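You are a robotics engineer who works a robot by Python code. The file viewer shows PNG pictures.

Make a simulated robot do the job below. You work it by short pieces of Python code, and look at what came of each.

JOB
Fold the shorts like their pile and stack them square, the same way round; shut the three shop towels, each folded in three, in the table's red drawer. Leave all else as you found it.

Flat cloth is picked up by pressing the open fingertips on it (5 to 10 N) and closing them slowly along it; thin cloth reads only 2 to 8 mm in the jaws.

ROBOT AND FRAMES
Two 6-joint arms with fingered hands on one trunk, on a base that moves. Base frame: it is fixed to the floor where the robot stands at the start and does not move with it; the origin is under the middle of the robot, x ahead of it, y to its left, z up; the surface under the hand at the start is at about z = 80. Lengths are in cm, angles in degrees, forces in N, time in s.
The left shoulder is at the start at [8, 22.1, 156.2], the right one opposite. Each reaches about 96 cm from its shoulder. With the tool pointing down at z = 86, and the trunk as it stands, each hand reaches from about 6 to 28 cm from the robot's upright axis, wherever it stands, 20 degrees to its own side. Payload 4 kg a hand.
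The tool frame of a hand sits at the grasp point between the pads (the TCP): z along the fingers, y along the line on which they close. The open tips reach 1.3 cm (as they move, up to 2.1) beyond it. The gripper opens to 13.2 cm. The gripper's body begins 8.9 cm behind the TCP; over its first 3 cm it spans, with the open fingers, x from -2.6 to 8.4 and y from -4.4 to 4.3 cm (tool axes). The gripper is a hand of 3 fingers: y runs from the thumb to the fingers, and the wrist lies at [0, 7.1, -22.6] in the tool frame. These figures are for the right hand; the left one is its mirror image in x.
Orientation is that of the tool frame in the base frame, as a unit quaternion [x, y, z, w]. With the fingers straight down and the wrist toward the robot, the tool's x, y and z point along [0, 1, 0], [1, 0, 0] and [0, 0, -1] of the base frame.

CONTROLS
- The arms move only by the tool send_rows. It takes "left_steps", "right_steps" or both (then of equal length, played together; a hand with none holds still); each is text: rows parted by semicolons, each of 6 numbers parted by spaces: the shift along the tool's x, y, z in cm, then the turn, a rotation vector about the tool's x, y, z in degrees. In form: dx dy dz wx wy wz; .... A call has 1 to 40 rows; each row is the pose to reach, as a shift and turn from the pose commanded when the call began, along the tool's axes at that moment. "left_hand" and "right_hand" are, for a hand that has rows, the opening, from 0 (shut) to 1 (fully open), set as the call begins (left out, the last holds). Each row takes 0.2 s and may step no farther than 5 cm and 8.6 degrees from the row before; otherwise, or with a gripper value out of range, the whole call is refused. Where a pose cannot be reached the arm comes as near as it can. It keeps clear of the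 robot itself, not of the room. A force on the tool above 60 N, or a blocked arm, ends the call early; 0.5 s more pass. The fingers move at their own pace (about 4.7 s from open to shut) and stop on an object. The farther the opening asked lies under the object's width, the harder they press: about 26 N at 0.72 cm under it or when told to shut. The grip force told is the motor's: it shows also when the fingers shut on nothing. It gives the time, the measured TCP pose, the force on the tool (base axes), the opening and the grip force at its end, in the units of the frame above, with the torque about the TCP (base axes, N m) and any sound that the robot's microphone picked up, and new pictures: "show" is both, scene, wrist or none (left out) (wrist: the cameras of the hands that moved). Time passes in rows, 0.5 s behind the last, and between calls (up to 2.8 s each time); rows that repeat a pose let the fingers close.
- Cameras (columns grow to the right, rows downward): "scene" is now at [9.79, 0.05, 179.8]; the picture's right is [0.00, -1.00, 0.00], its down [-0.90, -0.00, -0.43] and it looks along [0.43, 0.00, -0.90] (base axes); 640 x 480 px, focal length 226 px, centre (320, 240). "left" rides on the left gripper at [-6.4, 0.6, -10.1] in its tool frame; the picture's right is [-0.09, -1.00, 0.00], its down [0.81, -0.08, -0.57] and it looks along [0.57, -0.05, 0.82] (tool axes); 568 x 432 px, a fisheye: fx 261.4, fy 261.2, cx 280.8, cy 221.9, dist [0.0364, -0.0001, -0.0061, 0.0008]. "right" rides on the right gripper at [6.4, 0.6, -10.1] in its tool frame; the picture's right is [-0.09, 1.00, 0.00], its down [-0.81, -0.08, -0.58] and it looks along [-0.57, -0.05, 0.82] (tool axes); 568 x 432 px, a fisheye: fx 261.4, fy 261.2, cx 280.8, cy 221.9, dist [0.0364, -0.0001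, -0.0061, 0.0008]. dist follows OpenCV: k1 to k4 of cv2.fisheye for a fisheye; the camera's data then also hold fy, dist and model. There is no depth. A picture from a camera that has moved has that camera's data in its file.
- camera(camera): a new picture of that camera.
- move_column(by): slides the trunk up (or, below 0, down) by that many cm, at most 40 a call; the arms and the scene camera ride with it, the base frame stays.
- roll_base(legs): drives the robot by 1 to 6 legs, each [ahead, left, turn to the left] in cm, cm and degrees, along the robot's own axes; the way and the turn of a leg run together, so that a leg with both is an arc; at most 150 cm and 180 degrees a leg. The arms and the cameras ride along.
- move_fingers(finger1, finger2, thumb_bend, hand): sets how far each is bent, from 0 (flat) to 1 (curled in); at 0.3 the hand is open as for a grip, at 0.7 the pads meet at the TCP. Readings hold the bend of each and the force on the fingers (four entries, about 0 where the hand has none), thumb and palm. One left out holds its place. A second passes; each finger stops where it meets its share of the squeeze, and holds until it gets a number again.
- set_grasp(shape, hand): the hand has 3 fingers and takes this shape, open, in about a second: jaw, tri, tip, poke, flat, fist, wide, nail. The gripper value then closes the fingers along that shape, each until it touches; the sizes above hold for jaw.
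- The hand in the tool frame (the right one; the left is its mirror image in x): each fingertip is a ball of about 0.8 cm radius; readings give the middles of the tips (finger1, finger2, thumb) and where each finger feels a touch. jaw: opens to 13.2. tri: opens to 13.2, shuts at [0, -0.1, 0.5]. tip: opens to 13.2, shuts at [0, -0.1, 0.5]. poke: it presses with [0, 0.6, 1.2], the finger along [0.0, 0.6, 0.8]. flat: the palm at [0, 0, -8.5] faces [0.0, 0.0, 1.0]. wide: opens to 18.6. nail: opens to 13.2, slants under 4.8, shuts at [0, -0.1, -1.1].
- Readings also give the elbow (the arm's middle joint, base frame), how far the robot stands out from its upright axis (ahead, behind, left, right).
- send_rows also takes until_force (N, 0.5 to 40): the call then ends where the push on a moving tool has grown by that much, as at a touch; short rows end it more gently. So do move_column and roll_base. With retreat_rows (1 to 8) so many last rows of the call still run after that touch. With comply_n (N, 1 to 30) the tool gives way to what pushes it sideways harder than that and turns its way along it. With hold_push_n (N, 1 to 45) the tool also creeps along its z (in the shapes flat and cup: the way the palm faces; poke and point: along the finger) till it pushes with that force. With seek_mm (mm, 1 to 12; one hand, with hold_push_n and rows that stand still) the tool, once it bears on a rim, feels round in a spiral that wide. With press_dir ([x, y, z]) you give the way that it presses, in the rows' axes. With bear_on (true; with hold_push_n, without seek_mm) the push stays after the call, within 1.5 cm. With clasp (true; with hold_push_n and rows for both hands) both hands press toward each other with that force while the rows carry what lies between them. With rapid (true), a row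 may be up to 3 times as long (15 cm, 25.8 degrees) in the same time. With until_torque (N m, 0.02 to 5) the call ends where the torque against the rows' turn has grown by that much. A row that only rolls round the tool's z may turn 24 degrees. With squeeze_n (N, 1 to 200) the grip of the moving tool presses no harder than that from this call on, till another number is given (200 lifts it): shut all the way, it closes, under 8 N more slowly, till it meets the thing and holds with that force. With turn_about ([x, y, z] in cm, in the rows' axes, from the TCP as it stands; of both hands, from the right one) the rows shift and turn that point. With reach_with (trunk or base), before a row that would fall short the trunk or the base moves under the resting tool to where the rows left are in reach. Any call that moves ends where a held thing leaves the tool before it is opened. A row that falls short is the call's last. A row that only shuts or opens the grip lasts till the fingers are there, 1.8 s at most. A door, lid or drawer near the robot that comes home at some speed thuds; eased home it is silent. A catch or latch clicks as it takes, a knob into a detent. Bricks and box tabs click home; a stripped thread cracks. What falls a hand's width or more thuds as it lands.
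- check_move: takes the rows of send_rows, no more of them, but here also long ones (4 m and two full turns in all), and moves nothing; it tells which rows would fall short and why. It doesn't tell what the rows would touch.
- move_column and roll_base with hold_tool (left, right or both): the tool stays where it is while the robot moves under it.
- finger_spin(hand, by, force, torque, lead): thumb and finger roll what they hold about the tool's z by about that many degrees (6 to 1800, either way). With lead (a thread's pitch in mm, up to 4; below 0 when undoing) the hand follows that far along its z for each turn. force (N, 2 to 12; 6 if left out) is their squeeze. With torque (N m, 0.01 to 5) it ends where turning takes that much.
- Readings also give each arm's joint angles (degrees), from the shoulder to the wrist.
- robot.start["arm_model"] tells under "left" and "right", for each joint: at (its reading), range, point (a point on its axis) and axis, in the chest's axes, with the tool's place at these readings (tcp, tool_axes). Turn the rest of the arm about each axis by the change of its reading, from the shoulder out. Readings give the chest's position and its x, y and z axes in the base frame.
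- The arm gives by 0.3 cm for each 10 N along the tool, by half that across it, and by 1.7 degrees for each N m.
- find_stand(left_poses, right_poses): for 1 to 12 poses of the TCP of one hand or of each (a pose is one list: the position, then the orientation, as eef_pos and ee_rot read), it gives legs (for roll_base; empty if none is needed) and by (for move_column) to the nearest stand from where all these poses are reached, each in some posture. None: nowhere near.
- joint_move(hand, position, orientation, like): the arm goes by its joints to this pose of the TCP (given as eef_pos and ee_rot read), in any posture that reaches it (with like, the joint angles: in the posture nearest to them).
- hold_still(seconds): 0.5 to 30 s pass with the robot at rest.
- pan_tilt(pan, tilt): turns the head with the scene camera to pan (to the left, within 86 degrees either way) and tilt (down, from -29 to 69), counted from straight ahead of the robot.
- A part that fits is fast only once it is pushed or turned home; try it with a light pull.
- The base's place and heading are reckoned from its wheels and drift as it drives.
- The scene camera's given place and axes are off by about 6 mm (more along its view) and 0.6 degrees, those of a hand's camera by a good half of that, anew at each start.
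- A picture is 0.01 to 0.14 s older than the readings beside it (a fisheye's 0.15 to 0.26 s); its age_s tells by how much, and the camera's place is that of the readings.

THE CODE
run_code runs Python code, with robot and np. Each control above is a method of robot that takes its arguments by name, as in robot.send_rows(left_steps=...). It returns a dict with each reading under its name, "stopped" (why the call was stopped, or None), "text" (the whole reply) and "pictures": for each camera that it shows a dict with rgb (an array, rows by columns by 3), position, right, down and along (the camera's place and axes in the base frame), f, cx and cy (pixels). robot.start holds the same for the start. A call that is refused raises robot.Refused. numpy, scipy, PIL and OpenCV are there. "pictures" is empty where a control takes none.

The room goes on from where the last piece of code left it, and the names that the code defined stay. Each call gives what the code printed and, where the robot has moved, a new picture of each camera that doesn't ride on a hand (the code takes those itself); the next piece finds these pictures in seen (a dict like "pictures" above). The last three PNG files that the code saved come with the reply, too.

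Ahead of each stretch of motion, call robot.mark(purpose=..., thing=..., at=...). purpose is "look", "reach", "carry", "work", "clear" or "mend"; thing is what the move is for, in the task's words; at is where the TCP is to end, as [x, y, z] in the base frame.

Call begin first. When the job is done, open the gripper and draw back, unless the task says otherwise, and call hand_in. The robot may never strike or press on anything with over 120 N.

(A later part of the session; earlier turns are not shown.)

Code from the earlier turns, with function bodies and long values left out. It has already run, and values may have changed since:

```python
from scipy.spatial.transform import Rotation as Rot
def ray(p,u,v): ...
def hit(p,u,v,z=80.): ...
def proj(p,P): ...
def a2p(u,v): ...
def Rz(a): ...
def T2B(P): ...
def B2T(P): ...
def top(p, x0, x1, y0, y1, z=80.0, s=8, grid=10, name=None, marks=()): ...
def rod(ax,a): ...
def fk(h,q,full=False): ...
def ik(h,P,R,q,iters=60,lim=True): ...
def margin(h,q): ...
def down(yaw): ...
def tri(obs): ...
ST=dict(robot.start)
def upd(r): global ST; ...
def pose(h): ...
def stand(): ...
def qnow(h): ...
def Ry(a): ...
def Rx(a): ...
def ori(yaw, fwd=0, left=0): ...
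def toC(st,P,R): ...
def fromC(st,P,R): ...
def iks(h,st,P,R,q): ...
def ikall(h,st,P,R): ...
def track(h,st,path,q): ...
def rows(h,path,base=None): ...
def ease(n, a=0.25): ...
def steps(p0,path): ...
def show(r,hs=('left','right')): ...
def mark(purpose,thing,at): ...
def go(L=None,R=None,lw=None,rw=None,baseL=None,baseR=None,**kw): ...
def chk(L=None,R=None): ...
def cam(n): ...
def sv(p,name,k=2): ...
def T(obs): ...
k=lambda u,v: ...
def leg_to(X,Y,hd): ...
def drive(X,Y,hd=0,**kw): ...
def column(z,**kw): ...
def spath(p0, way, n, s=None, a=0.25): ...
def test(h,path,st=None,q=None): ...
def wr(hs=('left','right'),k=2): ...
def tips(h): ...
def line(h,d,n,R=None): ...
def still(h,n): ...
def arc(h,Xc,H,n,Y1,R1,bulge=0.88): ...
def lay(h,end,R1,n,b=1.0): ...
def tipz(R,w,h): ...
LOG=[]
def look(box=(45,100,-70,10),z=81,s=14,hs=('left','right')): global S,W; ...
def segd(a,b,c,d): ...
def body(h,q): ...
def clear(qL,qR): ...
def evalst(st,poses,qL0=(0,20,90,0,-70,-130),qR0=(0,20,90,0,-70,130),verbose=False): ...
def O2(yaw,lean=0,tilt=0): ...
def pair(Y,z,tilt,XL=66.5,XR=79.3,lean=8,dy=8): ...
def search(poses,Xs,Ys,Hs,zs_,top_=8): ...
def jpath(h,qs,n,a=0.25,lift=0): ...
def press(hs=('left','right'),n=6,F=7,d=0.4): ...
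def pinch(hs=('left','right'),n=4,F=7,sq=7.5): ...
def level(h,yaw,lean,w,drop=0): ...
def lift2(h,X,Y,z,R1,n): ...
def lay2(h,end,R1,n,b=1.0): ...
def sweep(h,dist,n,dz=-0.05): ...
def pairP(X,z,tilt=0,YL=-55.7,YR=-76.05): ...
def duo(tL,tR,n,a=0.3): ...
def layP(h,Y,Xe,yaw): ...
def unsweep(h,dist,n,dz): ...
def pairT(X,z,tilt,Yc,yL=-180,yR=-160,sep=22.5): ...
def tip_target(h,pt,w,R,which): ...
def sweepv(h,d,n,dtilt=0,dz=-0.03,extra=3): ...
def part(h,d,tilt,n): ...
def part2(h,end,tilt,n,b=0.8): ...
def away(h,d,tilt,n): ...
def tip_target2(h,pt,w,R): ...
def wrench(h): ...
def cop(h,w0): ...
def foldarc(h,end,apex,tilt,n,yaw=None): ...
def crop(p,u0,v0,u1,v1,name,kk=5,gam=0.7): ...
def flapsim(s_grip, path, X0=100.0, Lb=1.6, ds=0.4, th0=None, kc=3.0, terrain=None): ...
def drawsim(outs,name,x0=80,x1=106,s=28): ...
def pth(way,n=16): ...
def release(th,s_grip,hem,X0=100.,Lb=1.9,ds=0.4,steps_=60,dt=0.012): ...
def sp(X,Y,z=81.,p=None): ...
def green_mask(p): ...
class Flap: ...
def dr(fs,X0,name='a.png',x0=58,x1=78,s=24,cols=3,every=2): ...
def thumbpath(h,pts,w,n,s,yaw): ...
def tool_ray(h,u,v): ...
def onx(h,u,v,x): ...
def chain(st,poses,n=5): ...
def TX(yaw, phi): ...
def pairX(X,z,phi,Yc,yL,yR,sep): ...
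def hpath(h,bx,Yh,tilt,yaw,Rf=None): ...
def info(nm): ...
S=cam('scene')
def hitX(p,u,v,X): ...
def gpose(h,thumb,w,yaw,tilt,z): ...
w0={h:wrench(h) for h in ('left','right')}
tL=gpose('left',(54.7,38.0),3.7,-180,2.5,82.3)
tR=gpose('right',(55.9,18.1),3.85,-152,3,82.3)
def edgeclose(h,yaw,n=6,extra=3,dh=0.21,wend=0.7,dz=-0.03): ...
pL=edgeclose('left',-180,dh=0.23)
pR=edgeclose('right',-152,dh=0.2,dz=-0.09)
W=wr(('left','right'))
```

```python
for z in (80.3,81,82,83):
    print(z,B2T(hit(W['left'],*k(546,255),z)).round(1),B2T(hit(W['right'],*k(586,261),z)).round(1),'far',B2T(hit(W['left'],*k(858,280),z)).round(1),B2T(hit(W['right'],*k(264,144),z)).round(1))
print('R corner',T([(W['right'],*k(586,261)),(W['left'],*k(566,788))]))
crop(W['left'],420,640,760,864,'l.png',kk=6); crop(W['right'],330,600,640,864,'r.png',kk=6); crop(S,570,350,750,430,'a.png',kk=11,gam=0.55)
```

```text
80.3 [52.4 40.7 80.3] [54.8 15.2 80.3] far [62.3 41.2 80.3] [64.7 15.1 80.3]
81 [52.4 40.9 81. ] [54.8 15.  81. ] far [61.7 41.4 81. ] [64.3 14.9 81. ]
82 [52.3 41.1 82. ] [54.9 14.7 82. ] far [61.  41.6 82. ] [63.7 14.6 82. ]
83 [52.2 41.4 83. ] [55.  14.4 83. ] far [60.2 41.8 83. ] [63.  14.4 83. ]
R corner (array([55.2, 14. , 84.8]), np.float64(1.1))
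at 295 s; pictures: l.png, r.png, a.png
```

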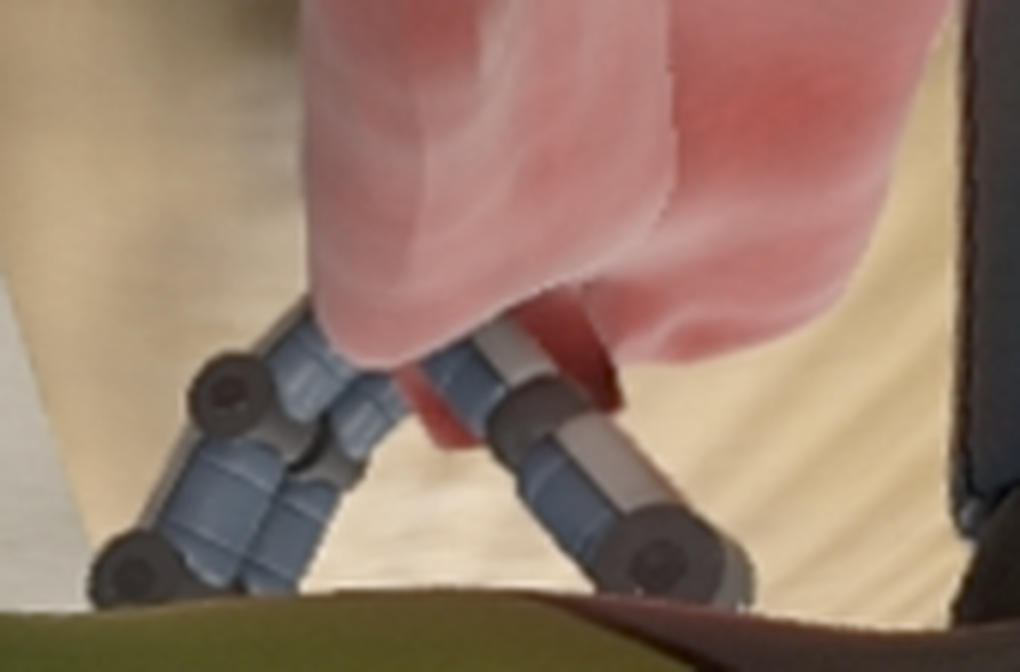

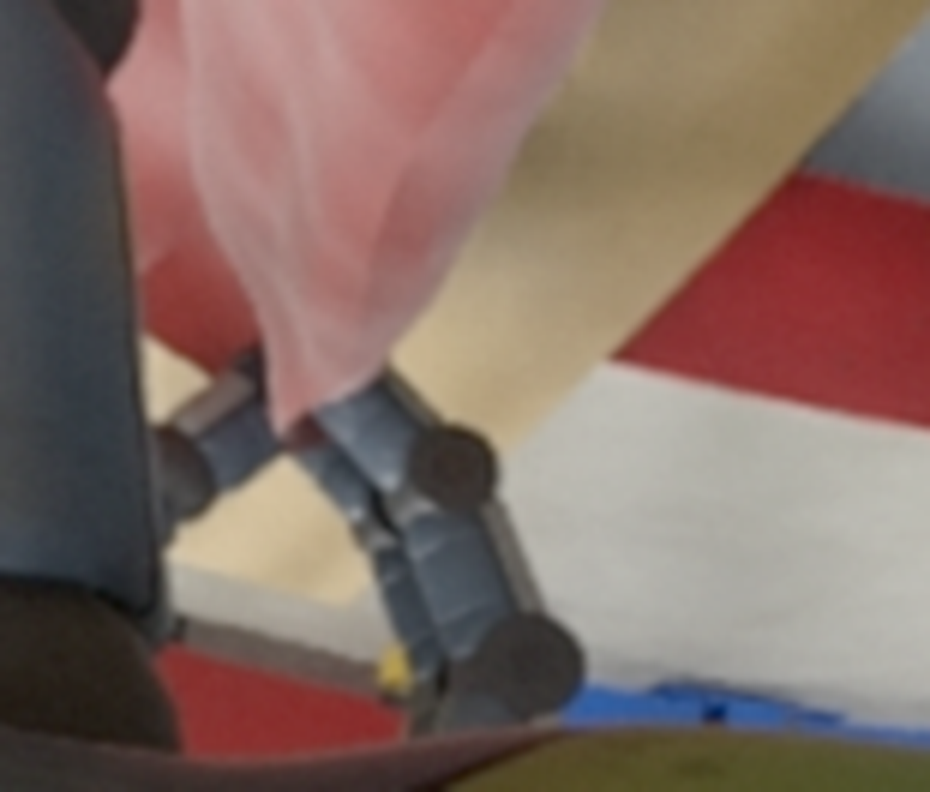

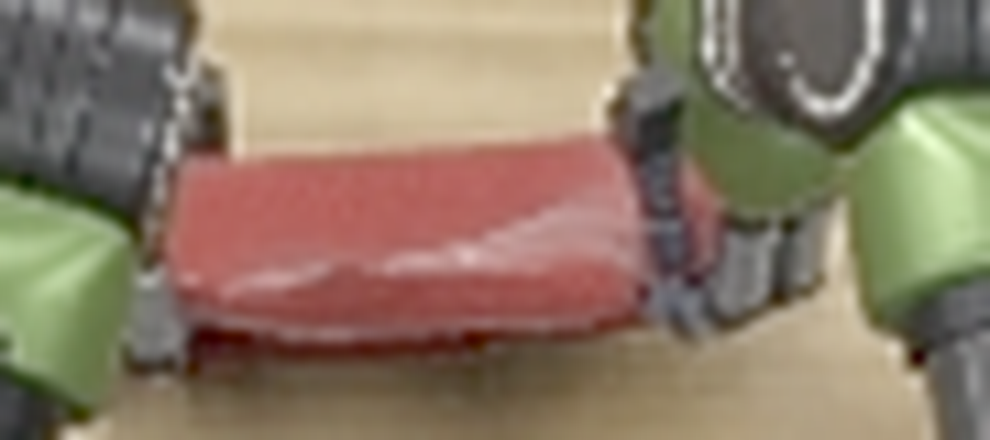

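```python
PL0,RL0=pose('left'); PR0,RR0=pose('right')
def pairpose(X,z,tilt=0,dY=0,dXr=0.6,sep=None):
    # X: left TCP; tilt: extra forward tilt about the table's Y axis
    yl,yr=PL0[1],PR0[1]
    if sep is not None: c=(yl+yr)/2; yl,yr=c+sep/2,c-sep/2
    return (np.array([X,yl+dY,z]),Ry(-tilt)@RL0),(np.array([X+dXr,yr+dY,z]),Ry(-tilt)@RR0)
def pairpath(keys,n,s=None,a=0.25,**kw):
    ps=[pairpose(*kk,**kw) for kk in keys]
    if s is None:
        pts=[pose('left')]+[p[0] for p in ps]
        d=[np.linalg.norm(pts[i+1][0]-pts[i][0])+0.15*np.degrees(Rot.from_matrix(pts[i][1].T@pts[i+1][1]).magnitude())+1e-3 for i in range(len(pts)-1)]
        s=np.r_[0,np.cumsum(d)]; s=s/s[-1]
    return spath(pose('left'),[p[0] for p in ps],n,s=s,a=a),spath(pose('right'),[p[1] for p in ps],n,s=s,a=a)
for keys in ([(55.5,91,0,1),(55,100,0,2),(44,100,0,2.5),(37,91,0,2.5)],[(55.5,91,0,1),(55,100,-8,2),(44,100,-8,2.5),(37,91,-8,2.5)],[(55.5,91,0,1),(55,100,8,2),(44,100,8,2.5),(37,91,8,2.5)]):
    pL,pR=pairpath(keys,26); test('left',pL); test('right',pR); chk(pL,pR)
    qL,_=track('left',stand(),pL,qnow('left')); qR,_=track('right',stand(),pR,qnow('right'))
    print('clear',round(min(clear(a,b) for a,b in zip(qL,qR)),1),qL[:,5].min().round(),qR[:,5].max().round(),qL[:,4].min().round())
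```

```text
left err 0.02 margin 2 |j5|min 66 dq 5 end [ -19.   -4.  129.  -14.  -83. -164.] steps [2.6 0. ]
right err 0.02 margin 1 |j5|min 66 dq 5 end [-17.  -2. 127.   8. -81. 171.] steps [2.6 0. ]
every row is in reach
clear 10.5 -170.0 171.0 -96.0
left err 0.02 margin 1 |j5|min 66 dq 5 end [ -18.    1.  125.  -11.  -91. -166.] steps [2.6 1.6]
right err 0.48 margin 0 |j5|min 66 dq 5 end [-15.   3. 123.  11. -90. 172.] steps [2.6 1.6]
every row is in reach
clear 10.5 -171.0 172.0 -103.0
left err 0.02 margin 2 |j5|min 66 dq 5 end [ -21.   -9.  131.  -18.  -73. -161.] steps [2.6 1.6]
right err 0.02 margin 2 |j5|min 66 dq 5 end [-18.  -7. 130.   5. -72. 170.] steps [2.6 1.6]
every row is in reach
clear 10.5 -170.0 170.0 -87.0
at 295 s; pictures: scene
```

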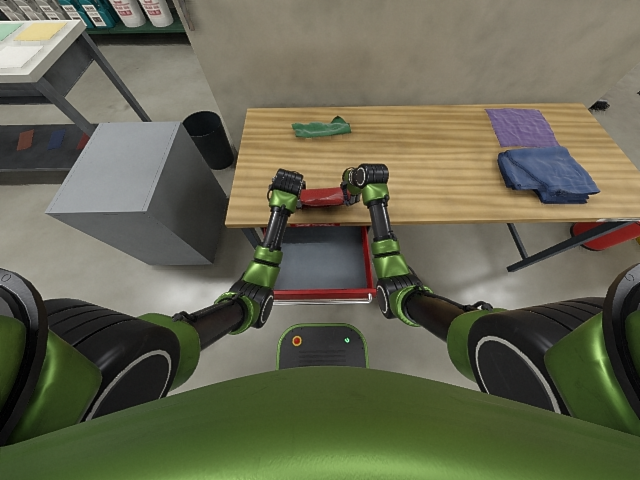

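```python
pL,pR=pairpath([(55.5,91,2,0.8),(54.5,100,4,1.6),(44,100.3,5,2.4),(35.5,92.5,5,2.6)],30)
txt=robot.check_move(left_steps=rows('left',pL),right_steps=rows('right',pR))['text']; print(txt[:100])
go(pL,pR)
look(box=(15,70,0,65),z=75,s=14)
crop(S,500,330,800,630,'a.png',kk=7,gam=0.65)
```

```text
every row is in reach
left fingertips at the last pose, as now bent (base frame): [[47.3, 27.0, 91.8
t 301.3 stopped None
  left [35.53 40.5  92.47] z [ 0.16 -0.   -0.99] yaw 180 F [ 0.1 -0.3 -0.5] w 0.16 g 16.5 q [ -22.   -8.  135.  -16.  -80. -162.]
  right [36.1  20.3  92.57] z [ 0.15  0.04 -0.99] yaw -152 F [ 0.7 -0.3  0. ] w 0.11 g 15.7 q [-19.  -6. 133.   6. -78. 171.]
  stand [-9.300e+00  2.880e+01 -1.000e-01  1.341e+02]
LOG 66
at 303 s; pictures: scene, l.png, r.png, a.png
```

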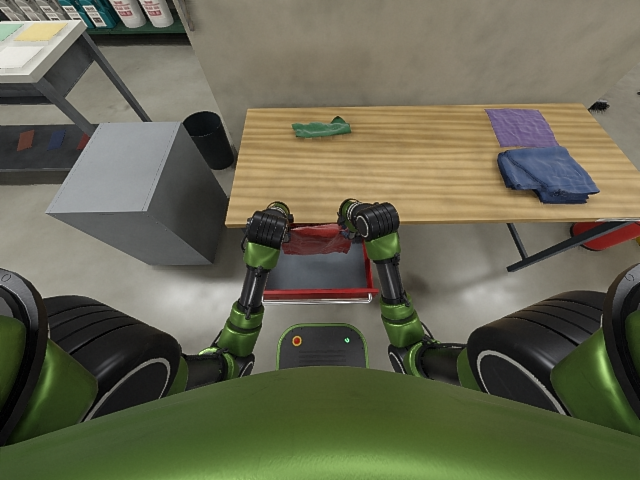

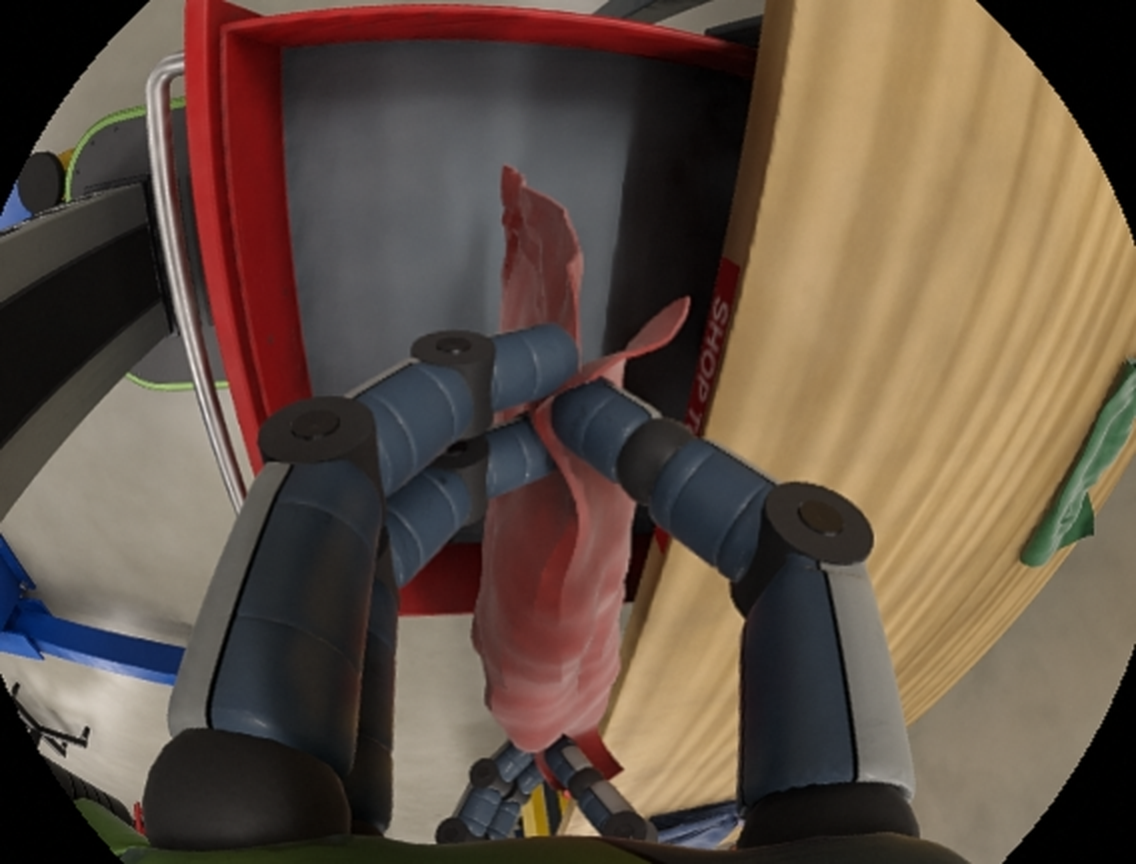

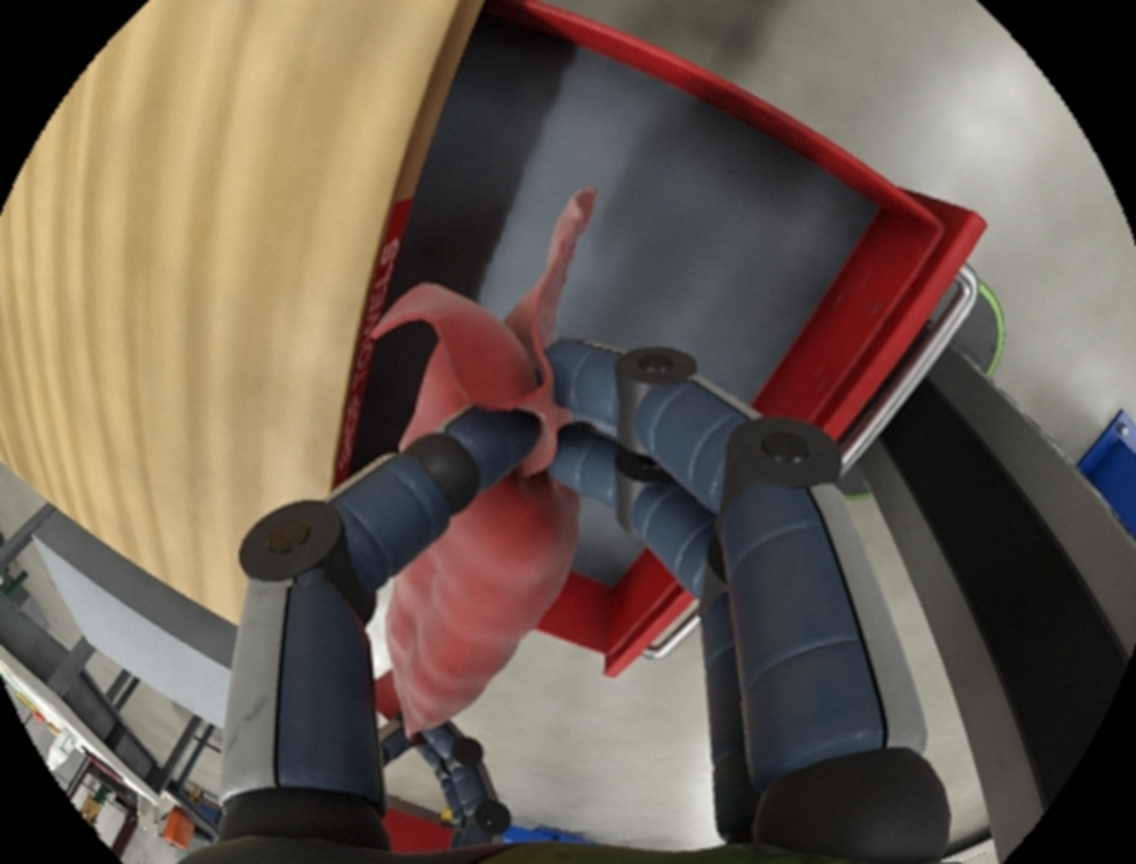

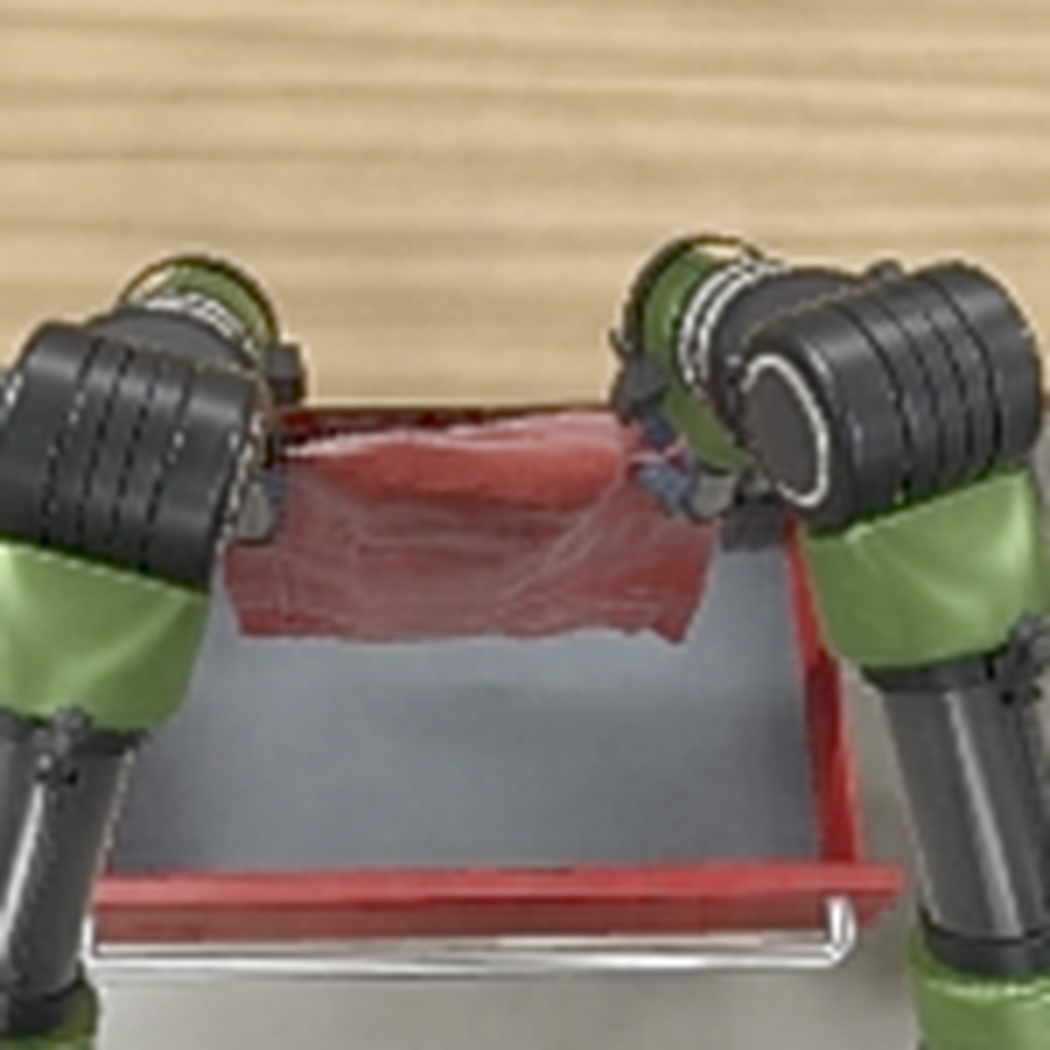

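```python
pl,pr=W['left'],W['right']
print('hem L',T([(pl,*k(505,167)),(S,250+240/7-.5,165+633/7-.5)]))
print('hem R',T([(pr,*k(590,188)),(S,250+683/7-.5,165+643/7-.5)]))
print('floor FL',T([(pl,*k(282,47)),(pr,*k(612,586))]))
print('floor FR',T([(pr,*k(879,208)),(LOG[63][1]['right'],*k(922,326))]))
print('rim FL',T([(pl,*k(222,28)),(pr,*k(607,654))]))
print('top hem L',T([(pl,*k(689,298)),(pr,*k(378,680))]),'top hem R',T([(pr,*k(373,336)),(pl,*k(622,772))]))
for z in (67.3,):
    print([B2T(hit(pl,*k(u,v),z)).round(1) for u,v in ((282,47),(500,42),(700,68),(310,390),(440,543))],[B2T(hit(pr,*k(u,v),z)).round(1) for u,v in ((879,208),(580,45),(760,410))])
```

```text
hem L (array([35.5, 43.9, 70.8]), np.float64(0.7))
hem R (array([38.2, 17.9, 64.7]), np.float64(9.0))
floor FL (array([21.4, 51.8, 67.1]), np.float64(0.9))
floor FR (array([21.7, 10.7, 67.9]), np.float64(0.9))
rim FL (array([21. , 52.1, 75.1]), np.float64(1.2))
top hem L (array([38.9, 42.7, 89.8]), np.float64(6.1)) top hem R (array([40.4, 19.6, 93.7]), np.float64(0.1))
[array([21.4, 51.8, 67.3]), array([34.8, 51.7, 67.3]), array([47.7, 51.8, 67.3]), array([21.3, 27.4, 67.3]), array([30.6, 10.6, 67.3])] [array([21.3, 10.5, 67.3]), array([43.3, 10.3, 67.3]), array([20.5, 27.8, 67.3])]
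at 303 s; pictures: none, as the robot has not moved
```

```python
keys=[(34.6,89.4,5,2.8),(36.6,87.3,6,2.8),(40.3,83.8,9,2.8),(42.9,81.0,11,2.8),(42.4,78.7,11,2.8),(39.6,77.0,10,2.8)]
pL,pR=pairpath(keys,22,a=0.15)
test('left',pL); test('right',pR)
txt=robot.check_move(left_steps=rows('left',pL),right_steps=rows('right',pR))['text']; print(txt[:100])
mark('carry','red shop towel',[36,40.7,69.5])
go(pL,pR)
look(box=(15,70,0,65),z=68,s=14)
crop(S,500,380,800,630,'a.png',kk=7,gam=0.65)
```

```text
left err 0.02 margin 10 |j5|min 47 dq 2 end [ -20.  -12.  109.  -22.  -47. -153.] steps [1.3 0.6]
right err 0.02 margin 1 |j5|min 45 dq 2 end [-18.  -9. 107.   7. -45. 165.] steps [1.3 0.6]
every row is in reach
left fingertips at the last pose, as now bent (base frame): [[51.3, 25.7, 76.3
t 310.4 stopped None
  left [39.69 40.72 77.  ] z [ 0.25  0.   -0.97] yaw 180 F [ 0.4  0.  -1.4] w 0.16 g 15.4 q [ -20.  -12.  109.  -22.  -46. -153.]
  right [40.28 20.55 76.95] z [ 0.24  0.04 -0.97] yaw -151 F [ 0.6 -0.2  0.6] w 0.1 g 15.4 q [-18. -10. 107.   7. -45. 165.]
  stand [-9.300e+00  2.880e+01 -1.000e-01  1.341e+02]
LOG 67
at 310 s; pictures: scene, l.png, r.png, a.png
```

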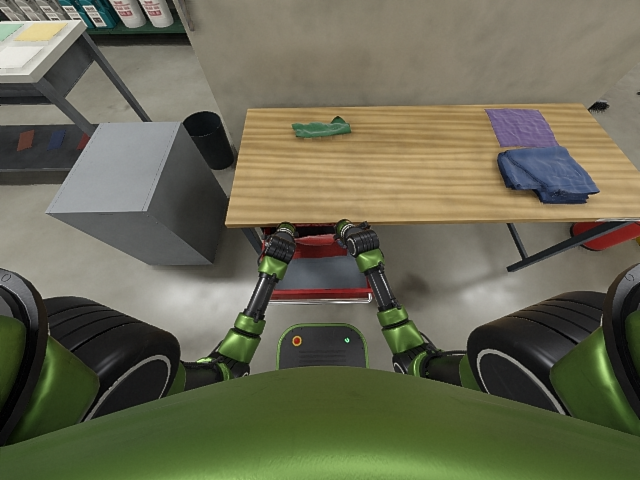

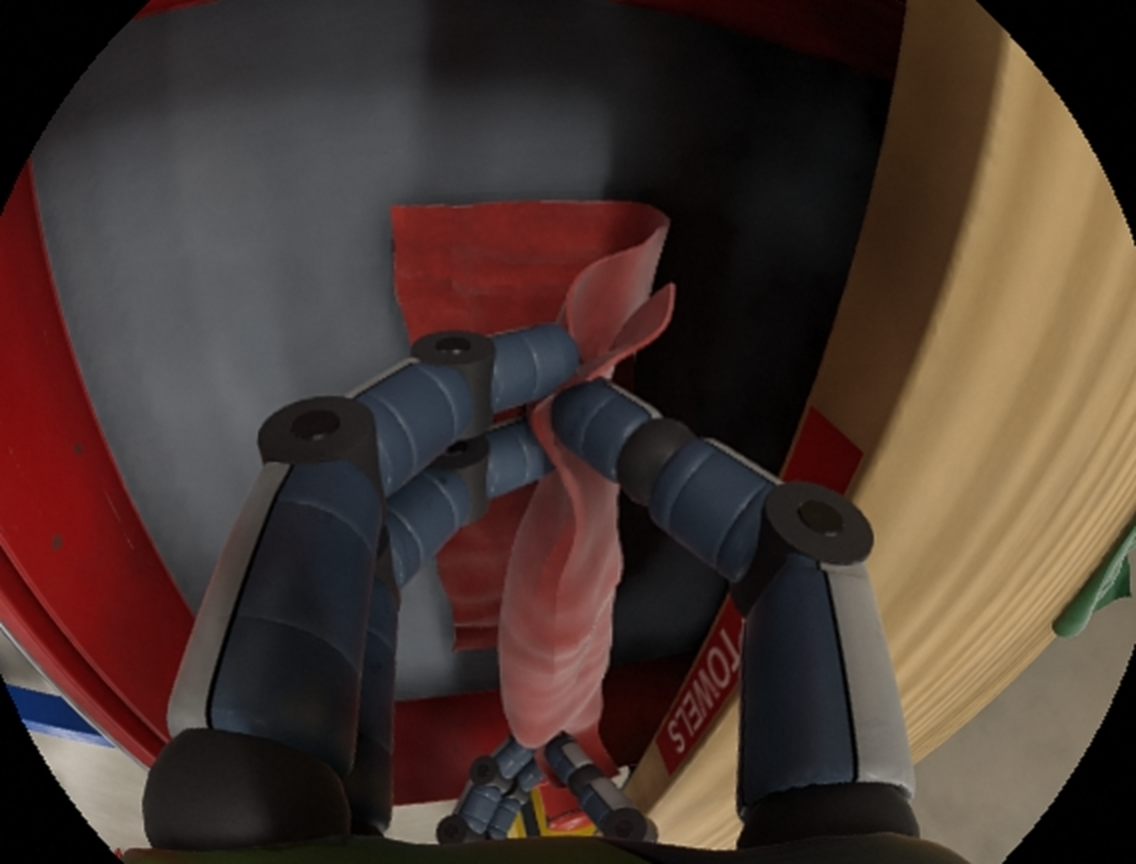

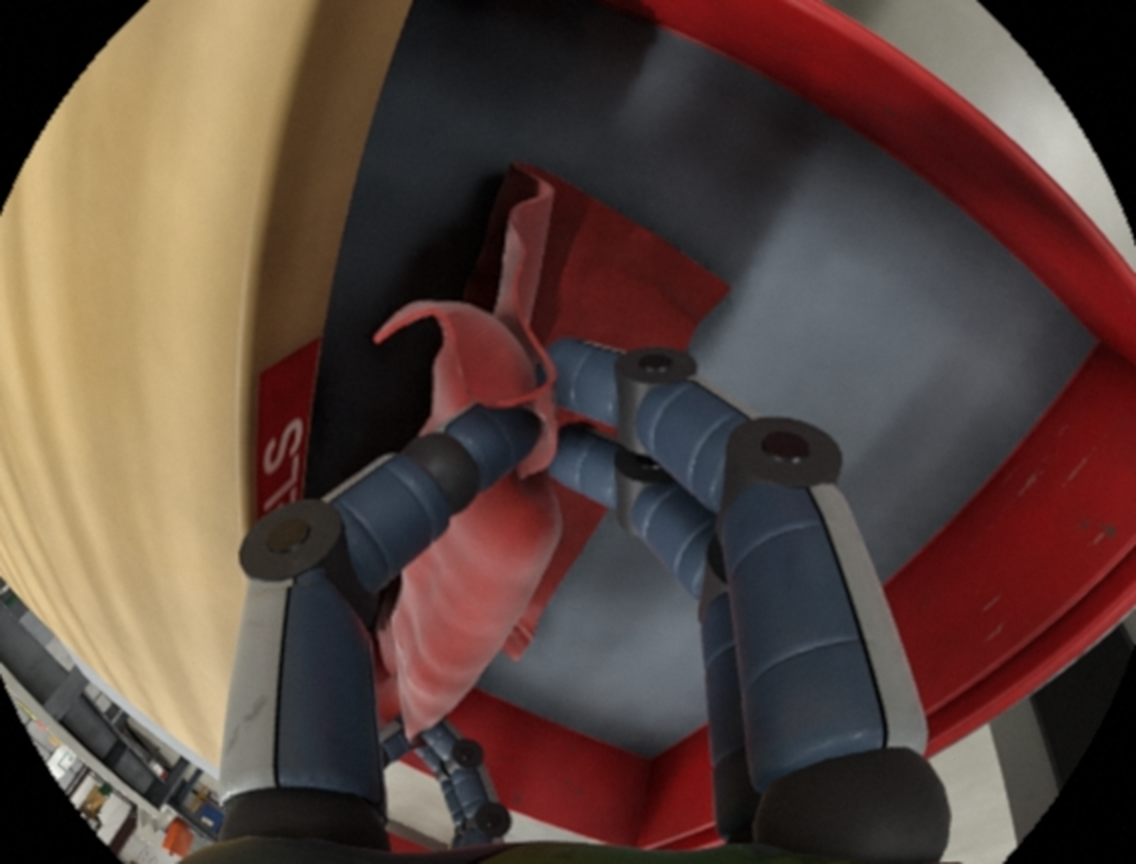

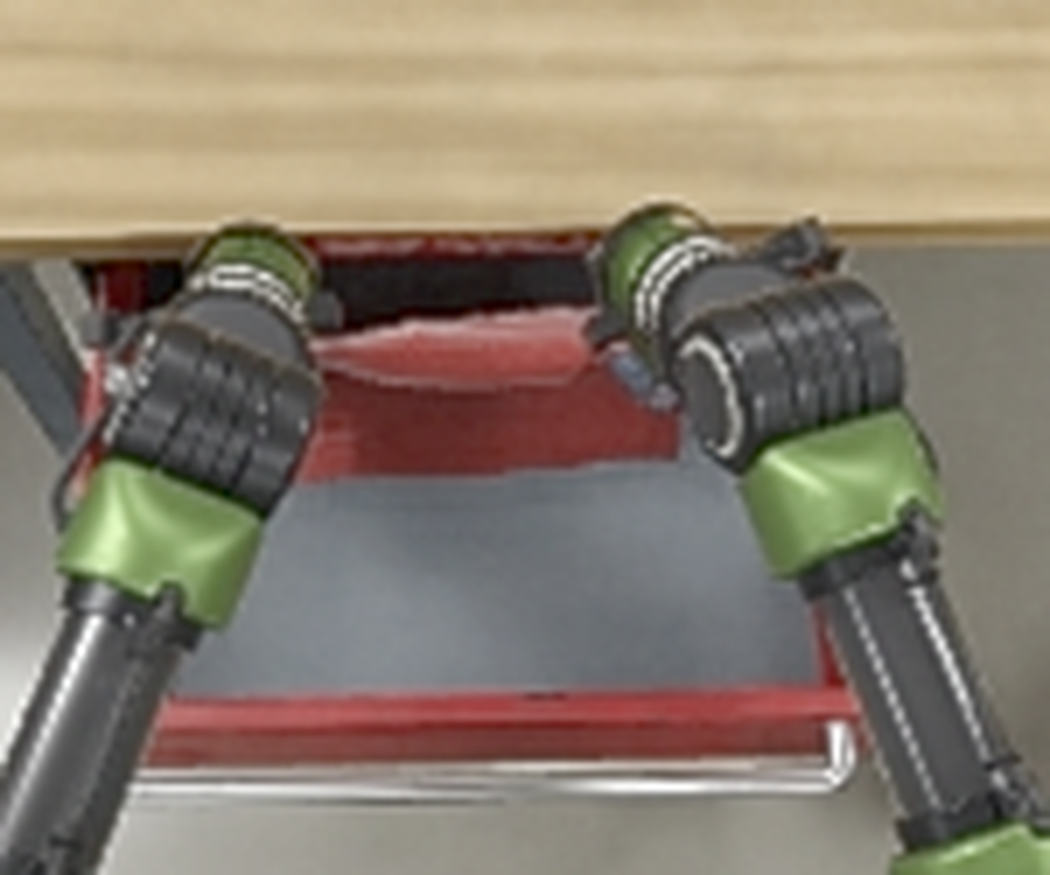

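```python
pl,pr=W['left'],W['right']
print('hem L',T([(pl,*k(391,207)),(pr,*k(516,660))]))
print('hem R',T([(pr,*k(729,289)),(pl,*k(455,651))]))
zf=67.6
print('L edge',[B2T(hit(pl,*k(u,v),z)).round(1) for u,v,z in ((391,207,zf),(600,201,zf),(650,204,zf+.4),(669,220,zf+1.5),(669,220,zf+2.5))])
print('R edge',[B2T(hit(pr,*k(u,v),z)).round(1) for u,v,z in ((729,289,zf),(697,325,zf),(560,182,zf),(514,164,zf+.5),(514,164,zf+1.5),(467,295,zf+1))])
print('hem',[B2T(hit(pl,*k(u,v),zf)).round(1) for u,v in ((394,280),(408,340),(438,570),(454,620))],[B2T(hit(pr,*k(u,v),zf)).round(1) for u,v in ((605,510),(560,580))])
```

```text
hem L (array([35.8, 44.1, 68.1]), np.float64(2.0))
hem R (array([37. , 17.8, 68.1]), np.float64(0.1))
L edge [array([35.6, 44. , 67.6]), array([43.2, 44.3, 67.6]), array([45.1, 44.4, 68. ]), array([45.4, 44.1, 69.1]), array([44.9, 44.2, 70.1])]
R edge [array([36.9, 17.9, 67.6]), array([37.3, 19.7, 67.6]), array([44.3, 17.1, 67.6]), array([46. , 17.1, 68.1]), array([45.7, 17. , 69.1]), array([45.8, 22.5, 68.6])]
hem [array([35.6, 41.2, 67.6]), array([36. , 38.8, 67.6]), array([36.6, 25.4, 67.6]), array([37.2, 20.6, 67.6])] [array([36.5, 29.8, 67.6]), array([36.4, 35.6, 67.6])]
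at 310 s; pictures: none, as the robot has not moved
```

```python
def plane_tool(p,u,v,h,x=0):
    P,R=pose(h); d=R.T@B2T(ray(p,*k(u,v))); o=R.T@(B2T(np.array(p['position']))-P); return (o+d*(x-o[0])/d[0]).round(1)
print('thumb joints (left, own cam)',plane_tool(pl,820,520,'left',-0.9),plane_tool(pl,655,455,'left',-0.6),'finger',plane_tool(pl,315,428,'left',-2.1),plane_tool(pl,452,347,'left',-2.0))
print('open 3.7',plane_tool(LOG[64][1]['left'],885,538,'left',-0.9),plane_tool(LOG[64][1]['left'],228,433,'left',-2.1))
keys=[(37.6,75.2,8,2.8),(35.9,72.8,4,2.8),(35.9,71.2,0,2.8),(36.9,70.2,-2,2.8)]
pL,pR=pairpath(keys,12,a=0.2,dXr=1.45)
test('left',pL); test('right',pR)
go(pL,pR)
look(box=(15,70,0,65),z=68,s=14)
crop(S,500,380,800,630,'a.png',kk=7,gam=0.65)
```

```text
thumb joints (left, own cam) [-0.9 -4.5 -3.9] [-0.6 -1.7 -1.9] finger [-2.1  4.  -4. ] [-2.   2.5 -0.7]
open 3.7 [ -0.9 -17.8 -11.6] [ -2.1 -12.1 -13.4]
left err 0.02 margin 17 |j5|min 46 dq 2 end [ -19.   -9.   98.  -16.  -50. -155.] steps [1. 2.]
right err 0.02 margin 6 |j5|min 44 dq 2 end [-16.  -5.  95.  11. -49. 164.] steps [1. 2.]
t 313.4 stopped None
  left [36.88 40.68 70.22] z [ 0.05  0.   -1.  ] yaw -180 F [-0.5 -0.2 -0.1] w 0.16 g 15.8 q [ -19.   -9.   99.  -17.  -50. -154.]
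  right [38.32 20.54 70.18] z [ 0.03  0.04 -1.  ] yaw -152 F [ 0.  -0.4 -0.2] w 0.1 g 15.8 q [-17.  -6.  96.  11. -48. 164.]
  stand [-9.300e+00  2.880e+01 -1.000e-01  1.341e+02]
LOG 68
at 313 s; pictures: scene, l.png, r.png, a.png
```

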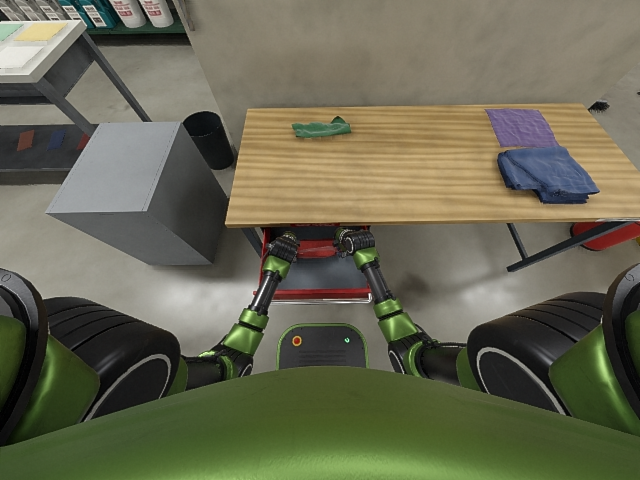

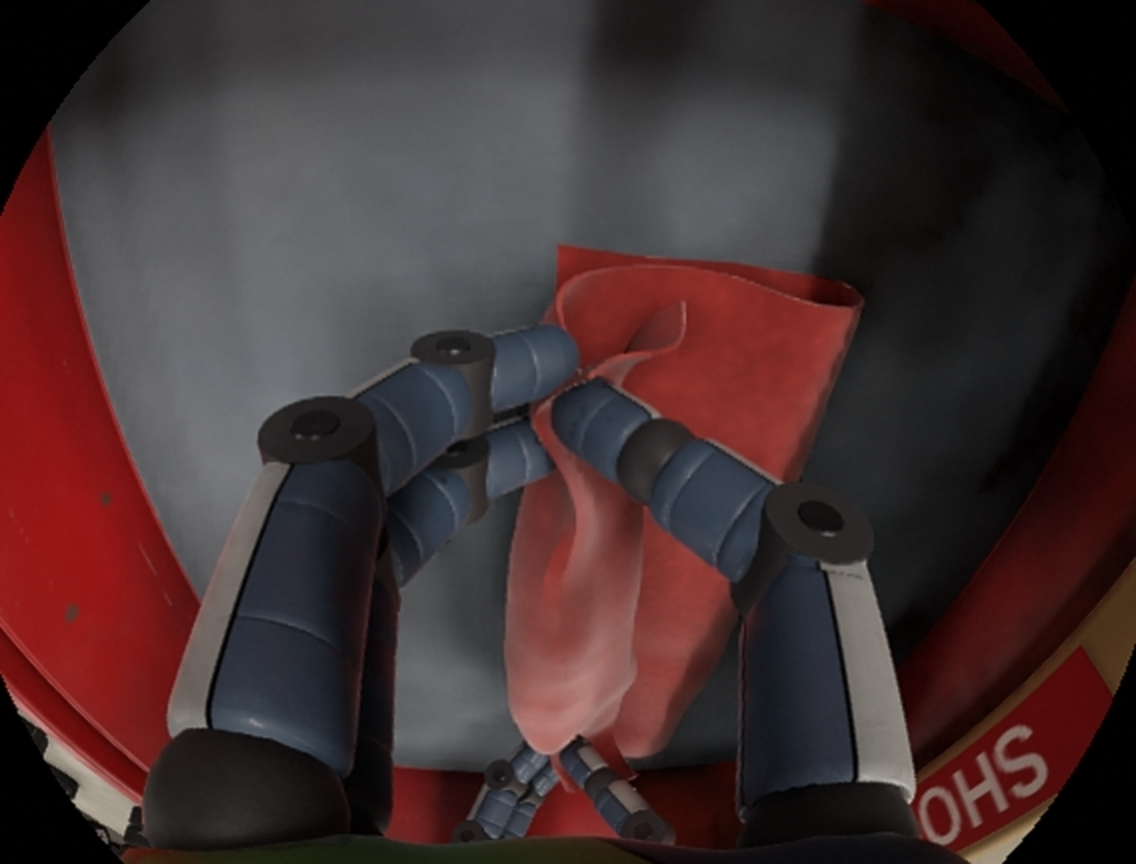

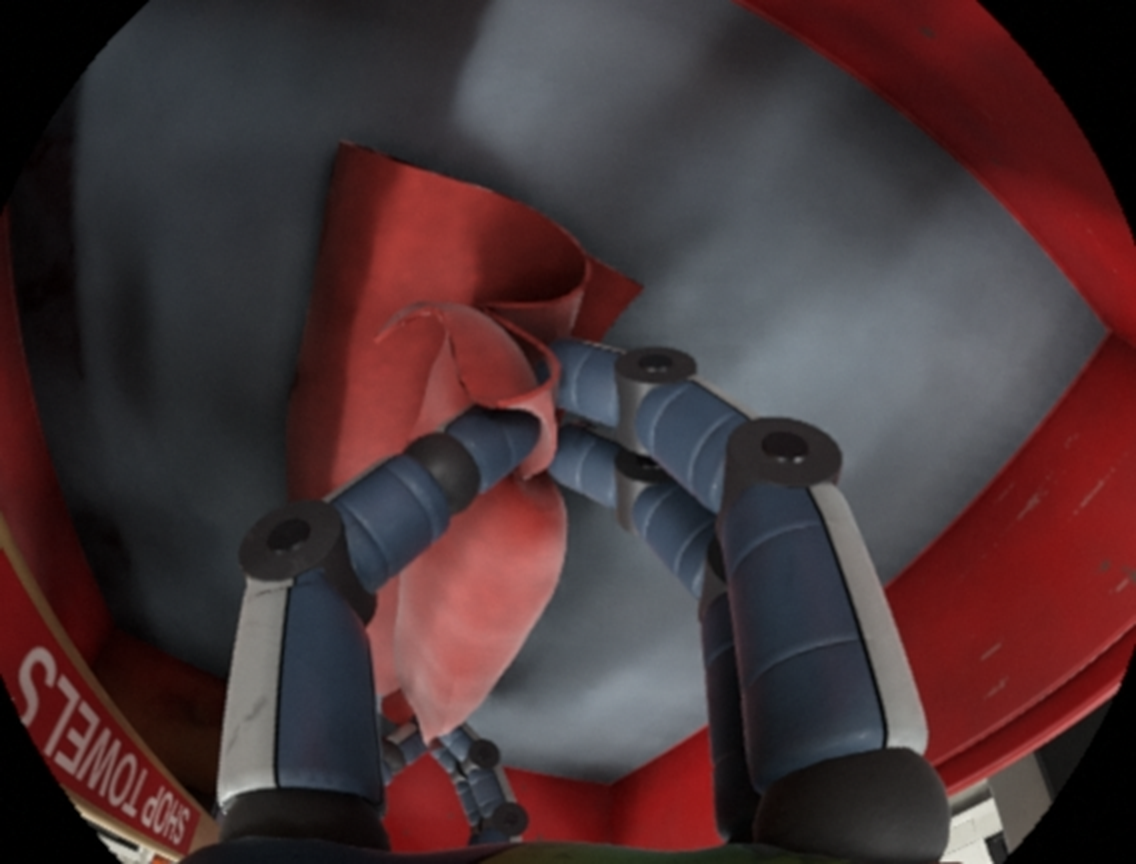

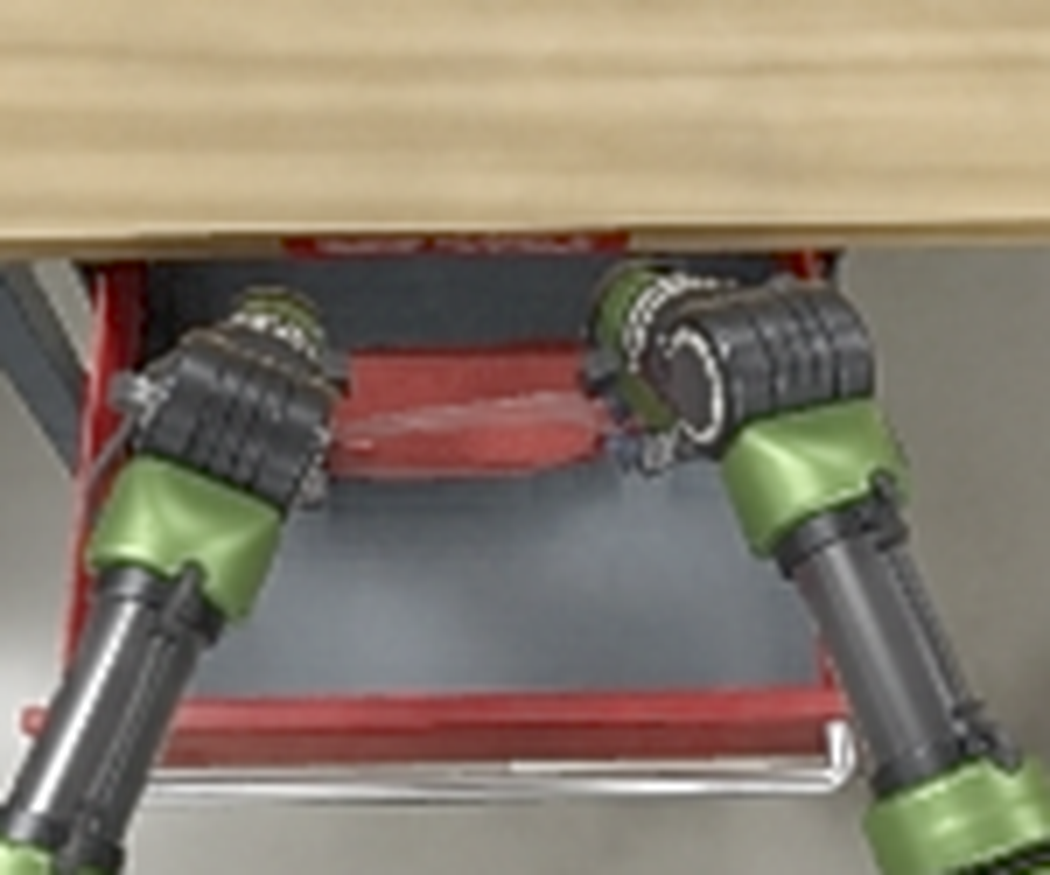

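```python
pl,pr=W['left'],W['right']
def H(p,*a): return [tuple(B2T(hit(p,*k(u,v),z)).round(1).tolist()) for u,v,z in a]
print('L hem,far,bend,tophem',H(pl,(558,245,68),(863,300,68.7),(558,300,69.2),(683,301,70)))
print('R hem,far,bend,tophem',H(pr,(643,288,68),(342,142,68.5),(587,270,69.2),(376,343,71)))
print('mid belly',H(pl,(510,580,70),(505,660,70)),H(pr,(565,540,70),(520,650,70)))
print('tophem mid',H(pl,(642,540,69.5),(635,660,69.5)),H(pr,(398,600,69.5),(420,420,69.5)))
print('back wall', H(pr,(108,628,67.9)), H(pl,(1065,110,67.9),(1040,450,67.9)))
top(pl,30,52,26,48,z=69,s=36,grid=2,name='l.png'); top(pr,30,52,12,34,z=69,s=36,grid=2,name='r.png')
```

```text
L hem,far,bend,tophem [(36.5, 44.2, 68.0), (44.5, 44.1, 68.7), (36.5, 43.3, 69.2), (39.1, 43.8, 70.0)]
R hem,far,bend,tophem [(37.6, 17.6, 68.0), (45.3, 16.7, 68.5), (39.1, 17.4, 69.2), (42.7, 19.8, 71.0)]
mid belly [(35.8, 34.8, 70.0), (35.8, 30.2, 70.0)] [(36.6, 24.4, 70.0), (35.8, 30.6, 70.0)]
tophem mid [(39.7, 36.2, 69.5), (40.8, 29.4, 69.5)] [(40.5, 30.4, 69.5), (41.5, 22.4, 69.5)]
back wall [(60.0, 50.4, 67.9)] [(51.2, 51.8, 67.9), (57.7, 39.4, 67.9)]
at 313 s; pictures: l.png, r.png
```

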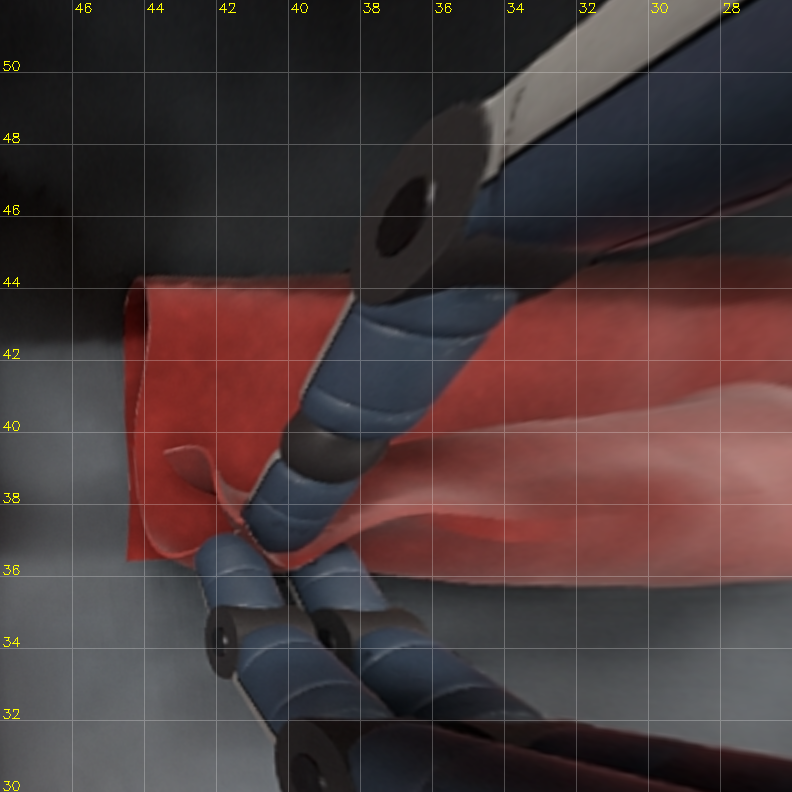

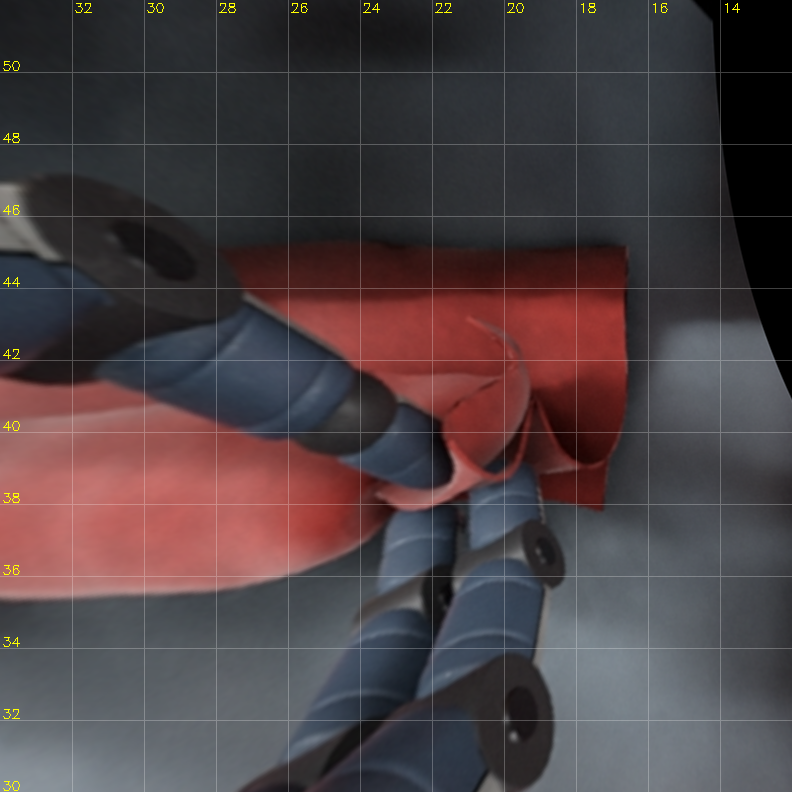

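```python
w0={h:wrench(h) for h in ('left','right')}
mark('work','red shop towel',[39.4,40.9,69.6])
PL,_=pose('left'); PR,_=pose('right')
RLq=TX(-180,-1.0); RRq=TX(-155,-1.0)
pL=spath(pose('left'),[(PL+[0.7,0.1,-0.45],RLq)],3); pR=spath(pose('right'),[(PR+[0.2,-0.3,-0.45],RRq)],3)
go(pL+[pL[-1]]*3,pR+[pR[-1]]*3,hold_push_n=5)
for h in ('left','right'): cop(h,w0[h]); print(tips(h).round(2))
W=wr(('left','right'))
```

```text
t 315.0 stopped None
  left [37.56 40.71 68.7 ] z [-0.02 -0.01 -1.  ] yaw -180 F [ 0.3 -0.3  0.9] w 0.16 g 16.0 q [ -17.   -6.   94.  -14.  -51. -157.]
  right [38.57 20.31 68.74] z [-0.02 -0.01 -1.  ] yaw -155 F [ 0.3 -0.2  2.1] w 0.11 g 16.2 q [-18.  -3.  91.   6. -50. 170.]
  stand [-9.300e+00  2.880e+01 -1.000e-01  1.341e+02]
left F [ 0.8 -0.1  1. ] cop toward fingers (cm): 7.47
[[36.95 41.85 68.24]
 [36.82 39.53 68.15]
 [38.08 40.8  68.45]]
right F [0.2 0.2 2.3] cop toward fingers (cm): 1.39
[[38.65 19.07 68.33]
 [37.68 21.15 68.16]
 [39.59 20.87 68.4 ]]
at 315 s; pictures: scene, l.png, r.png
```

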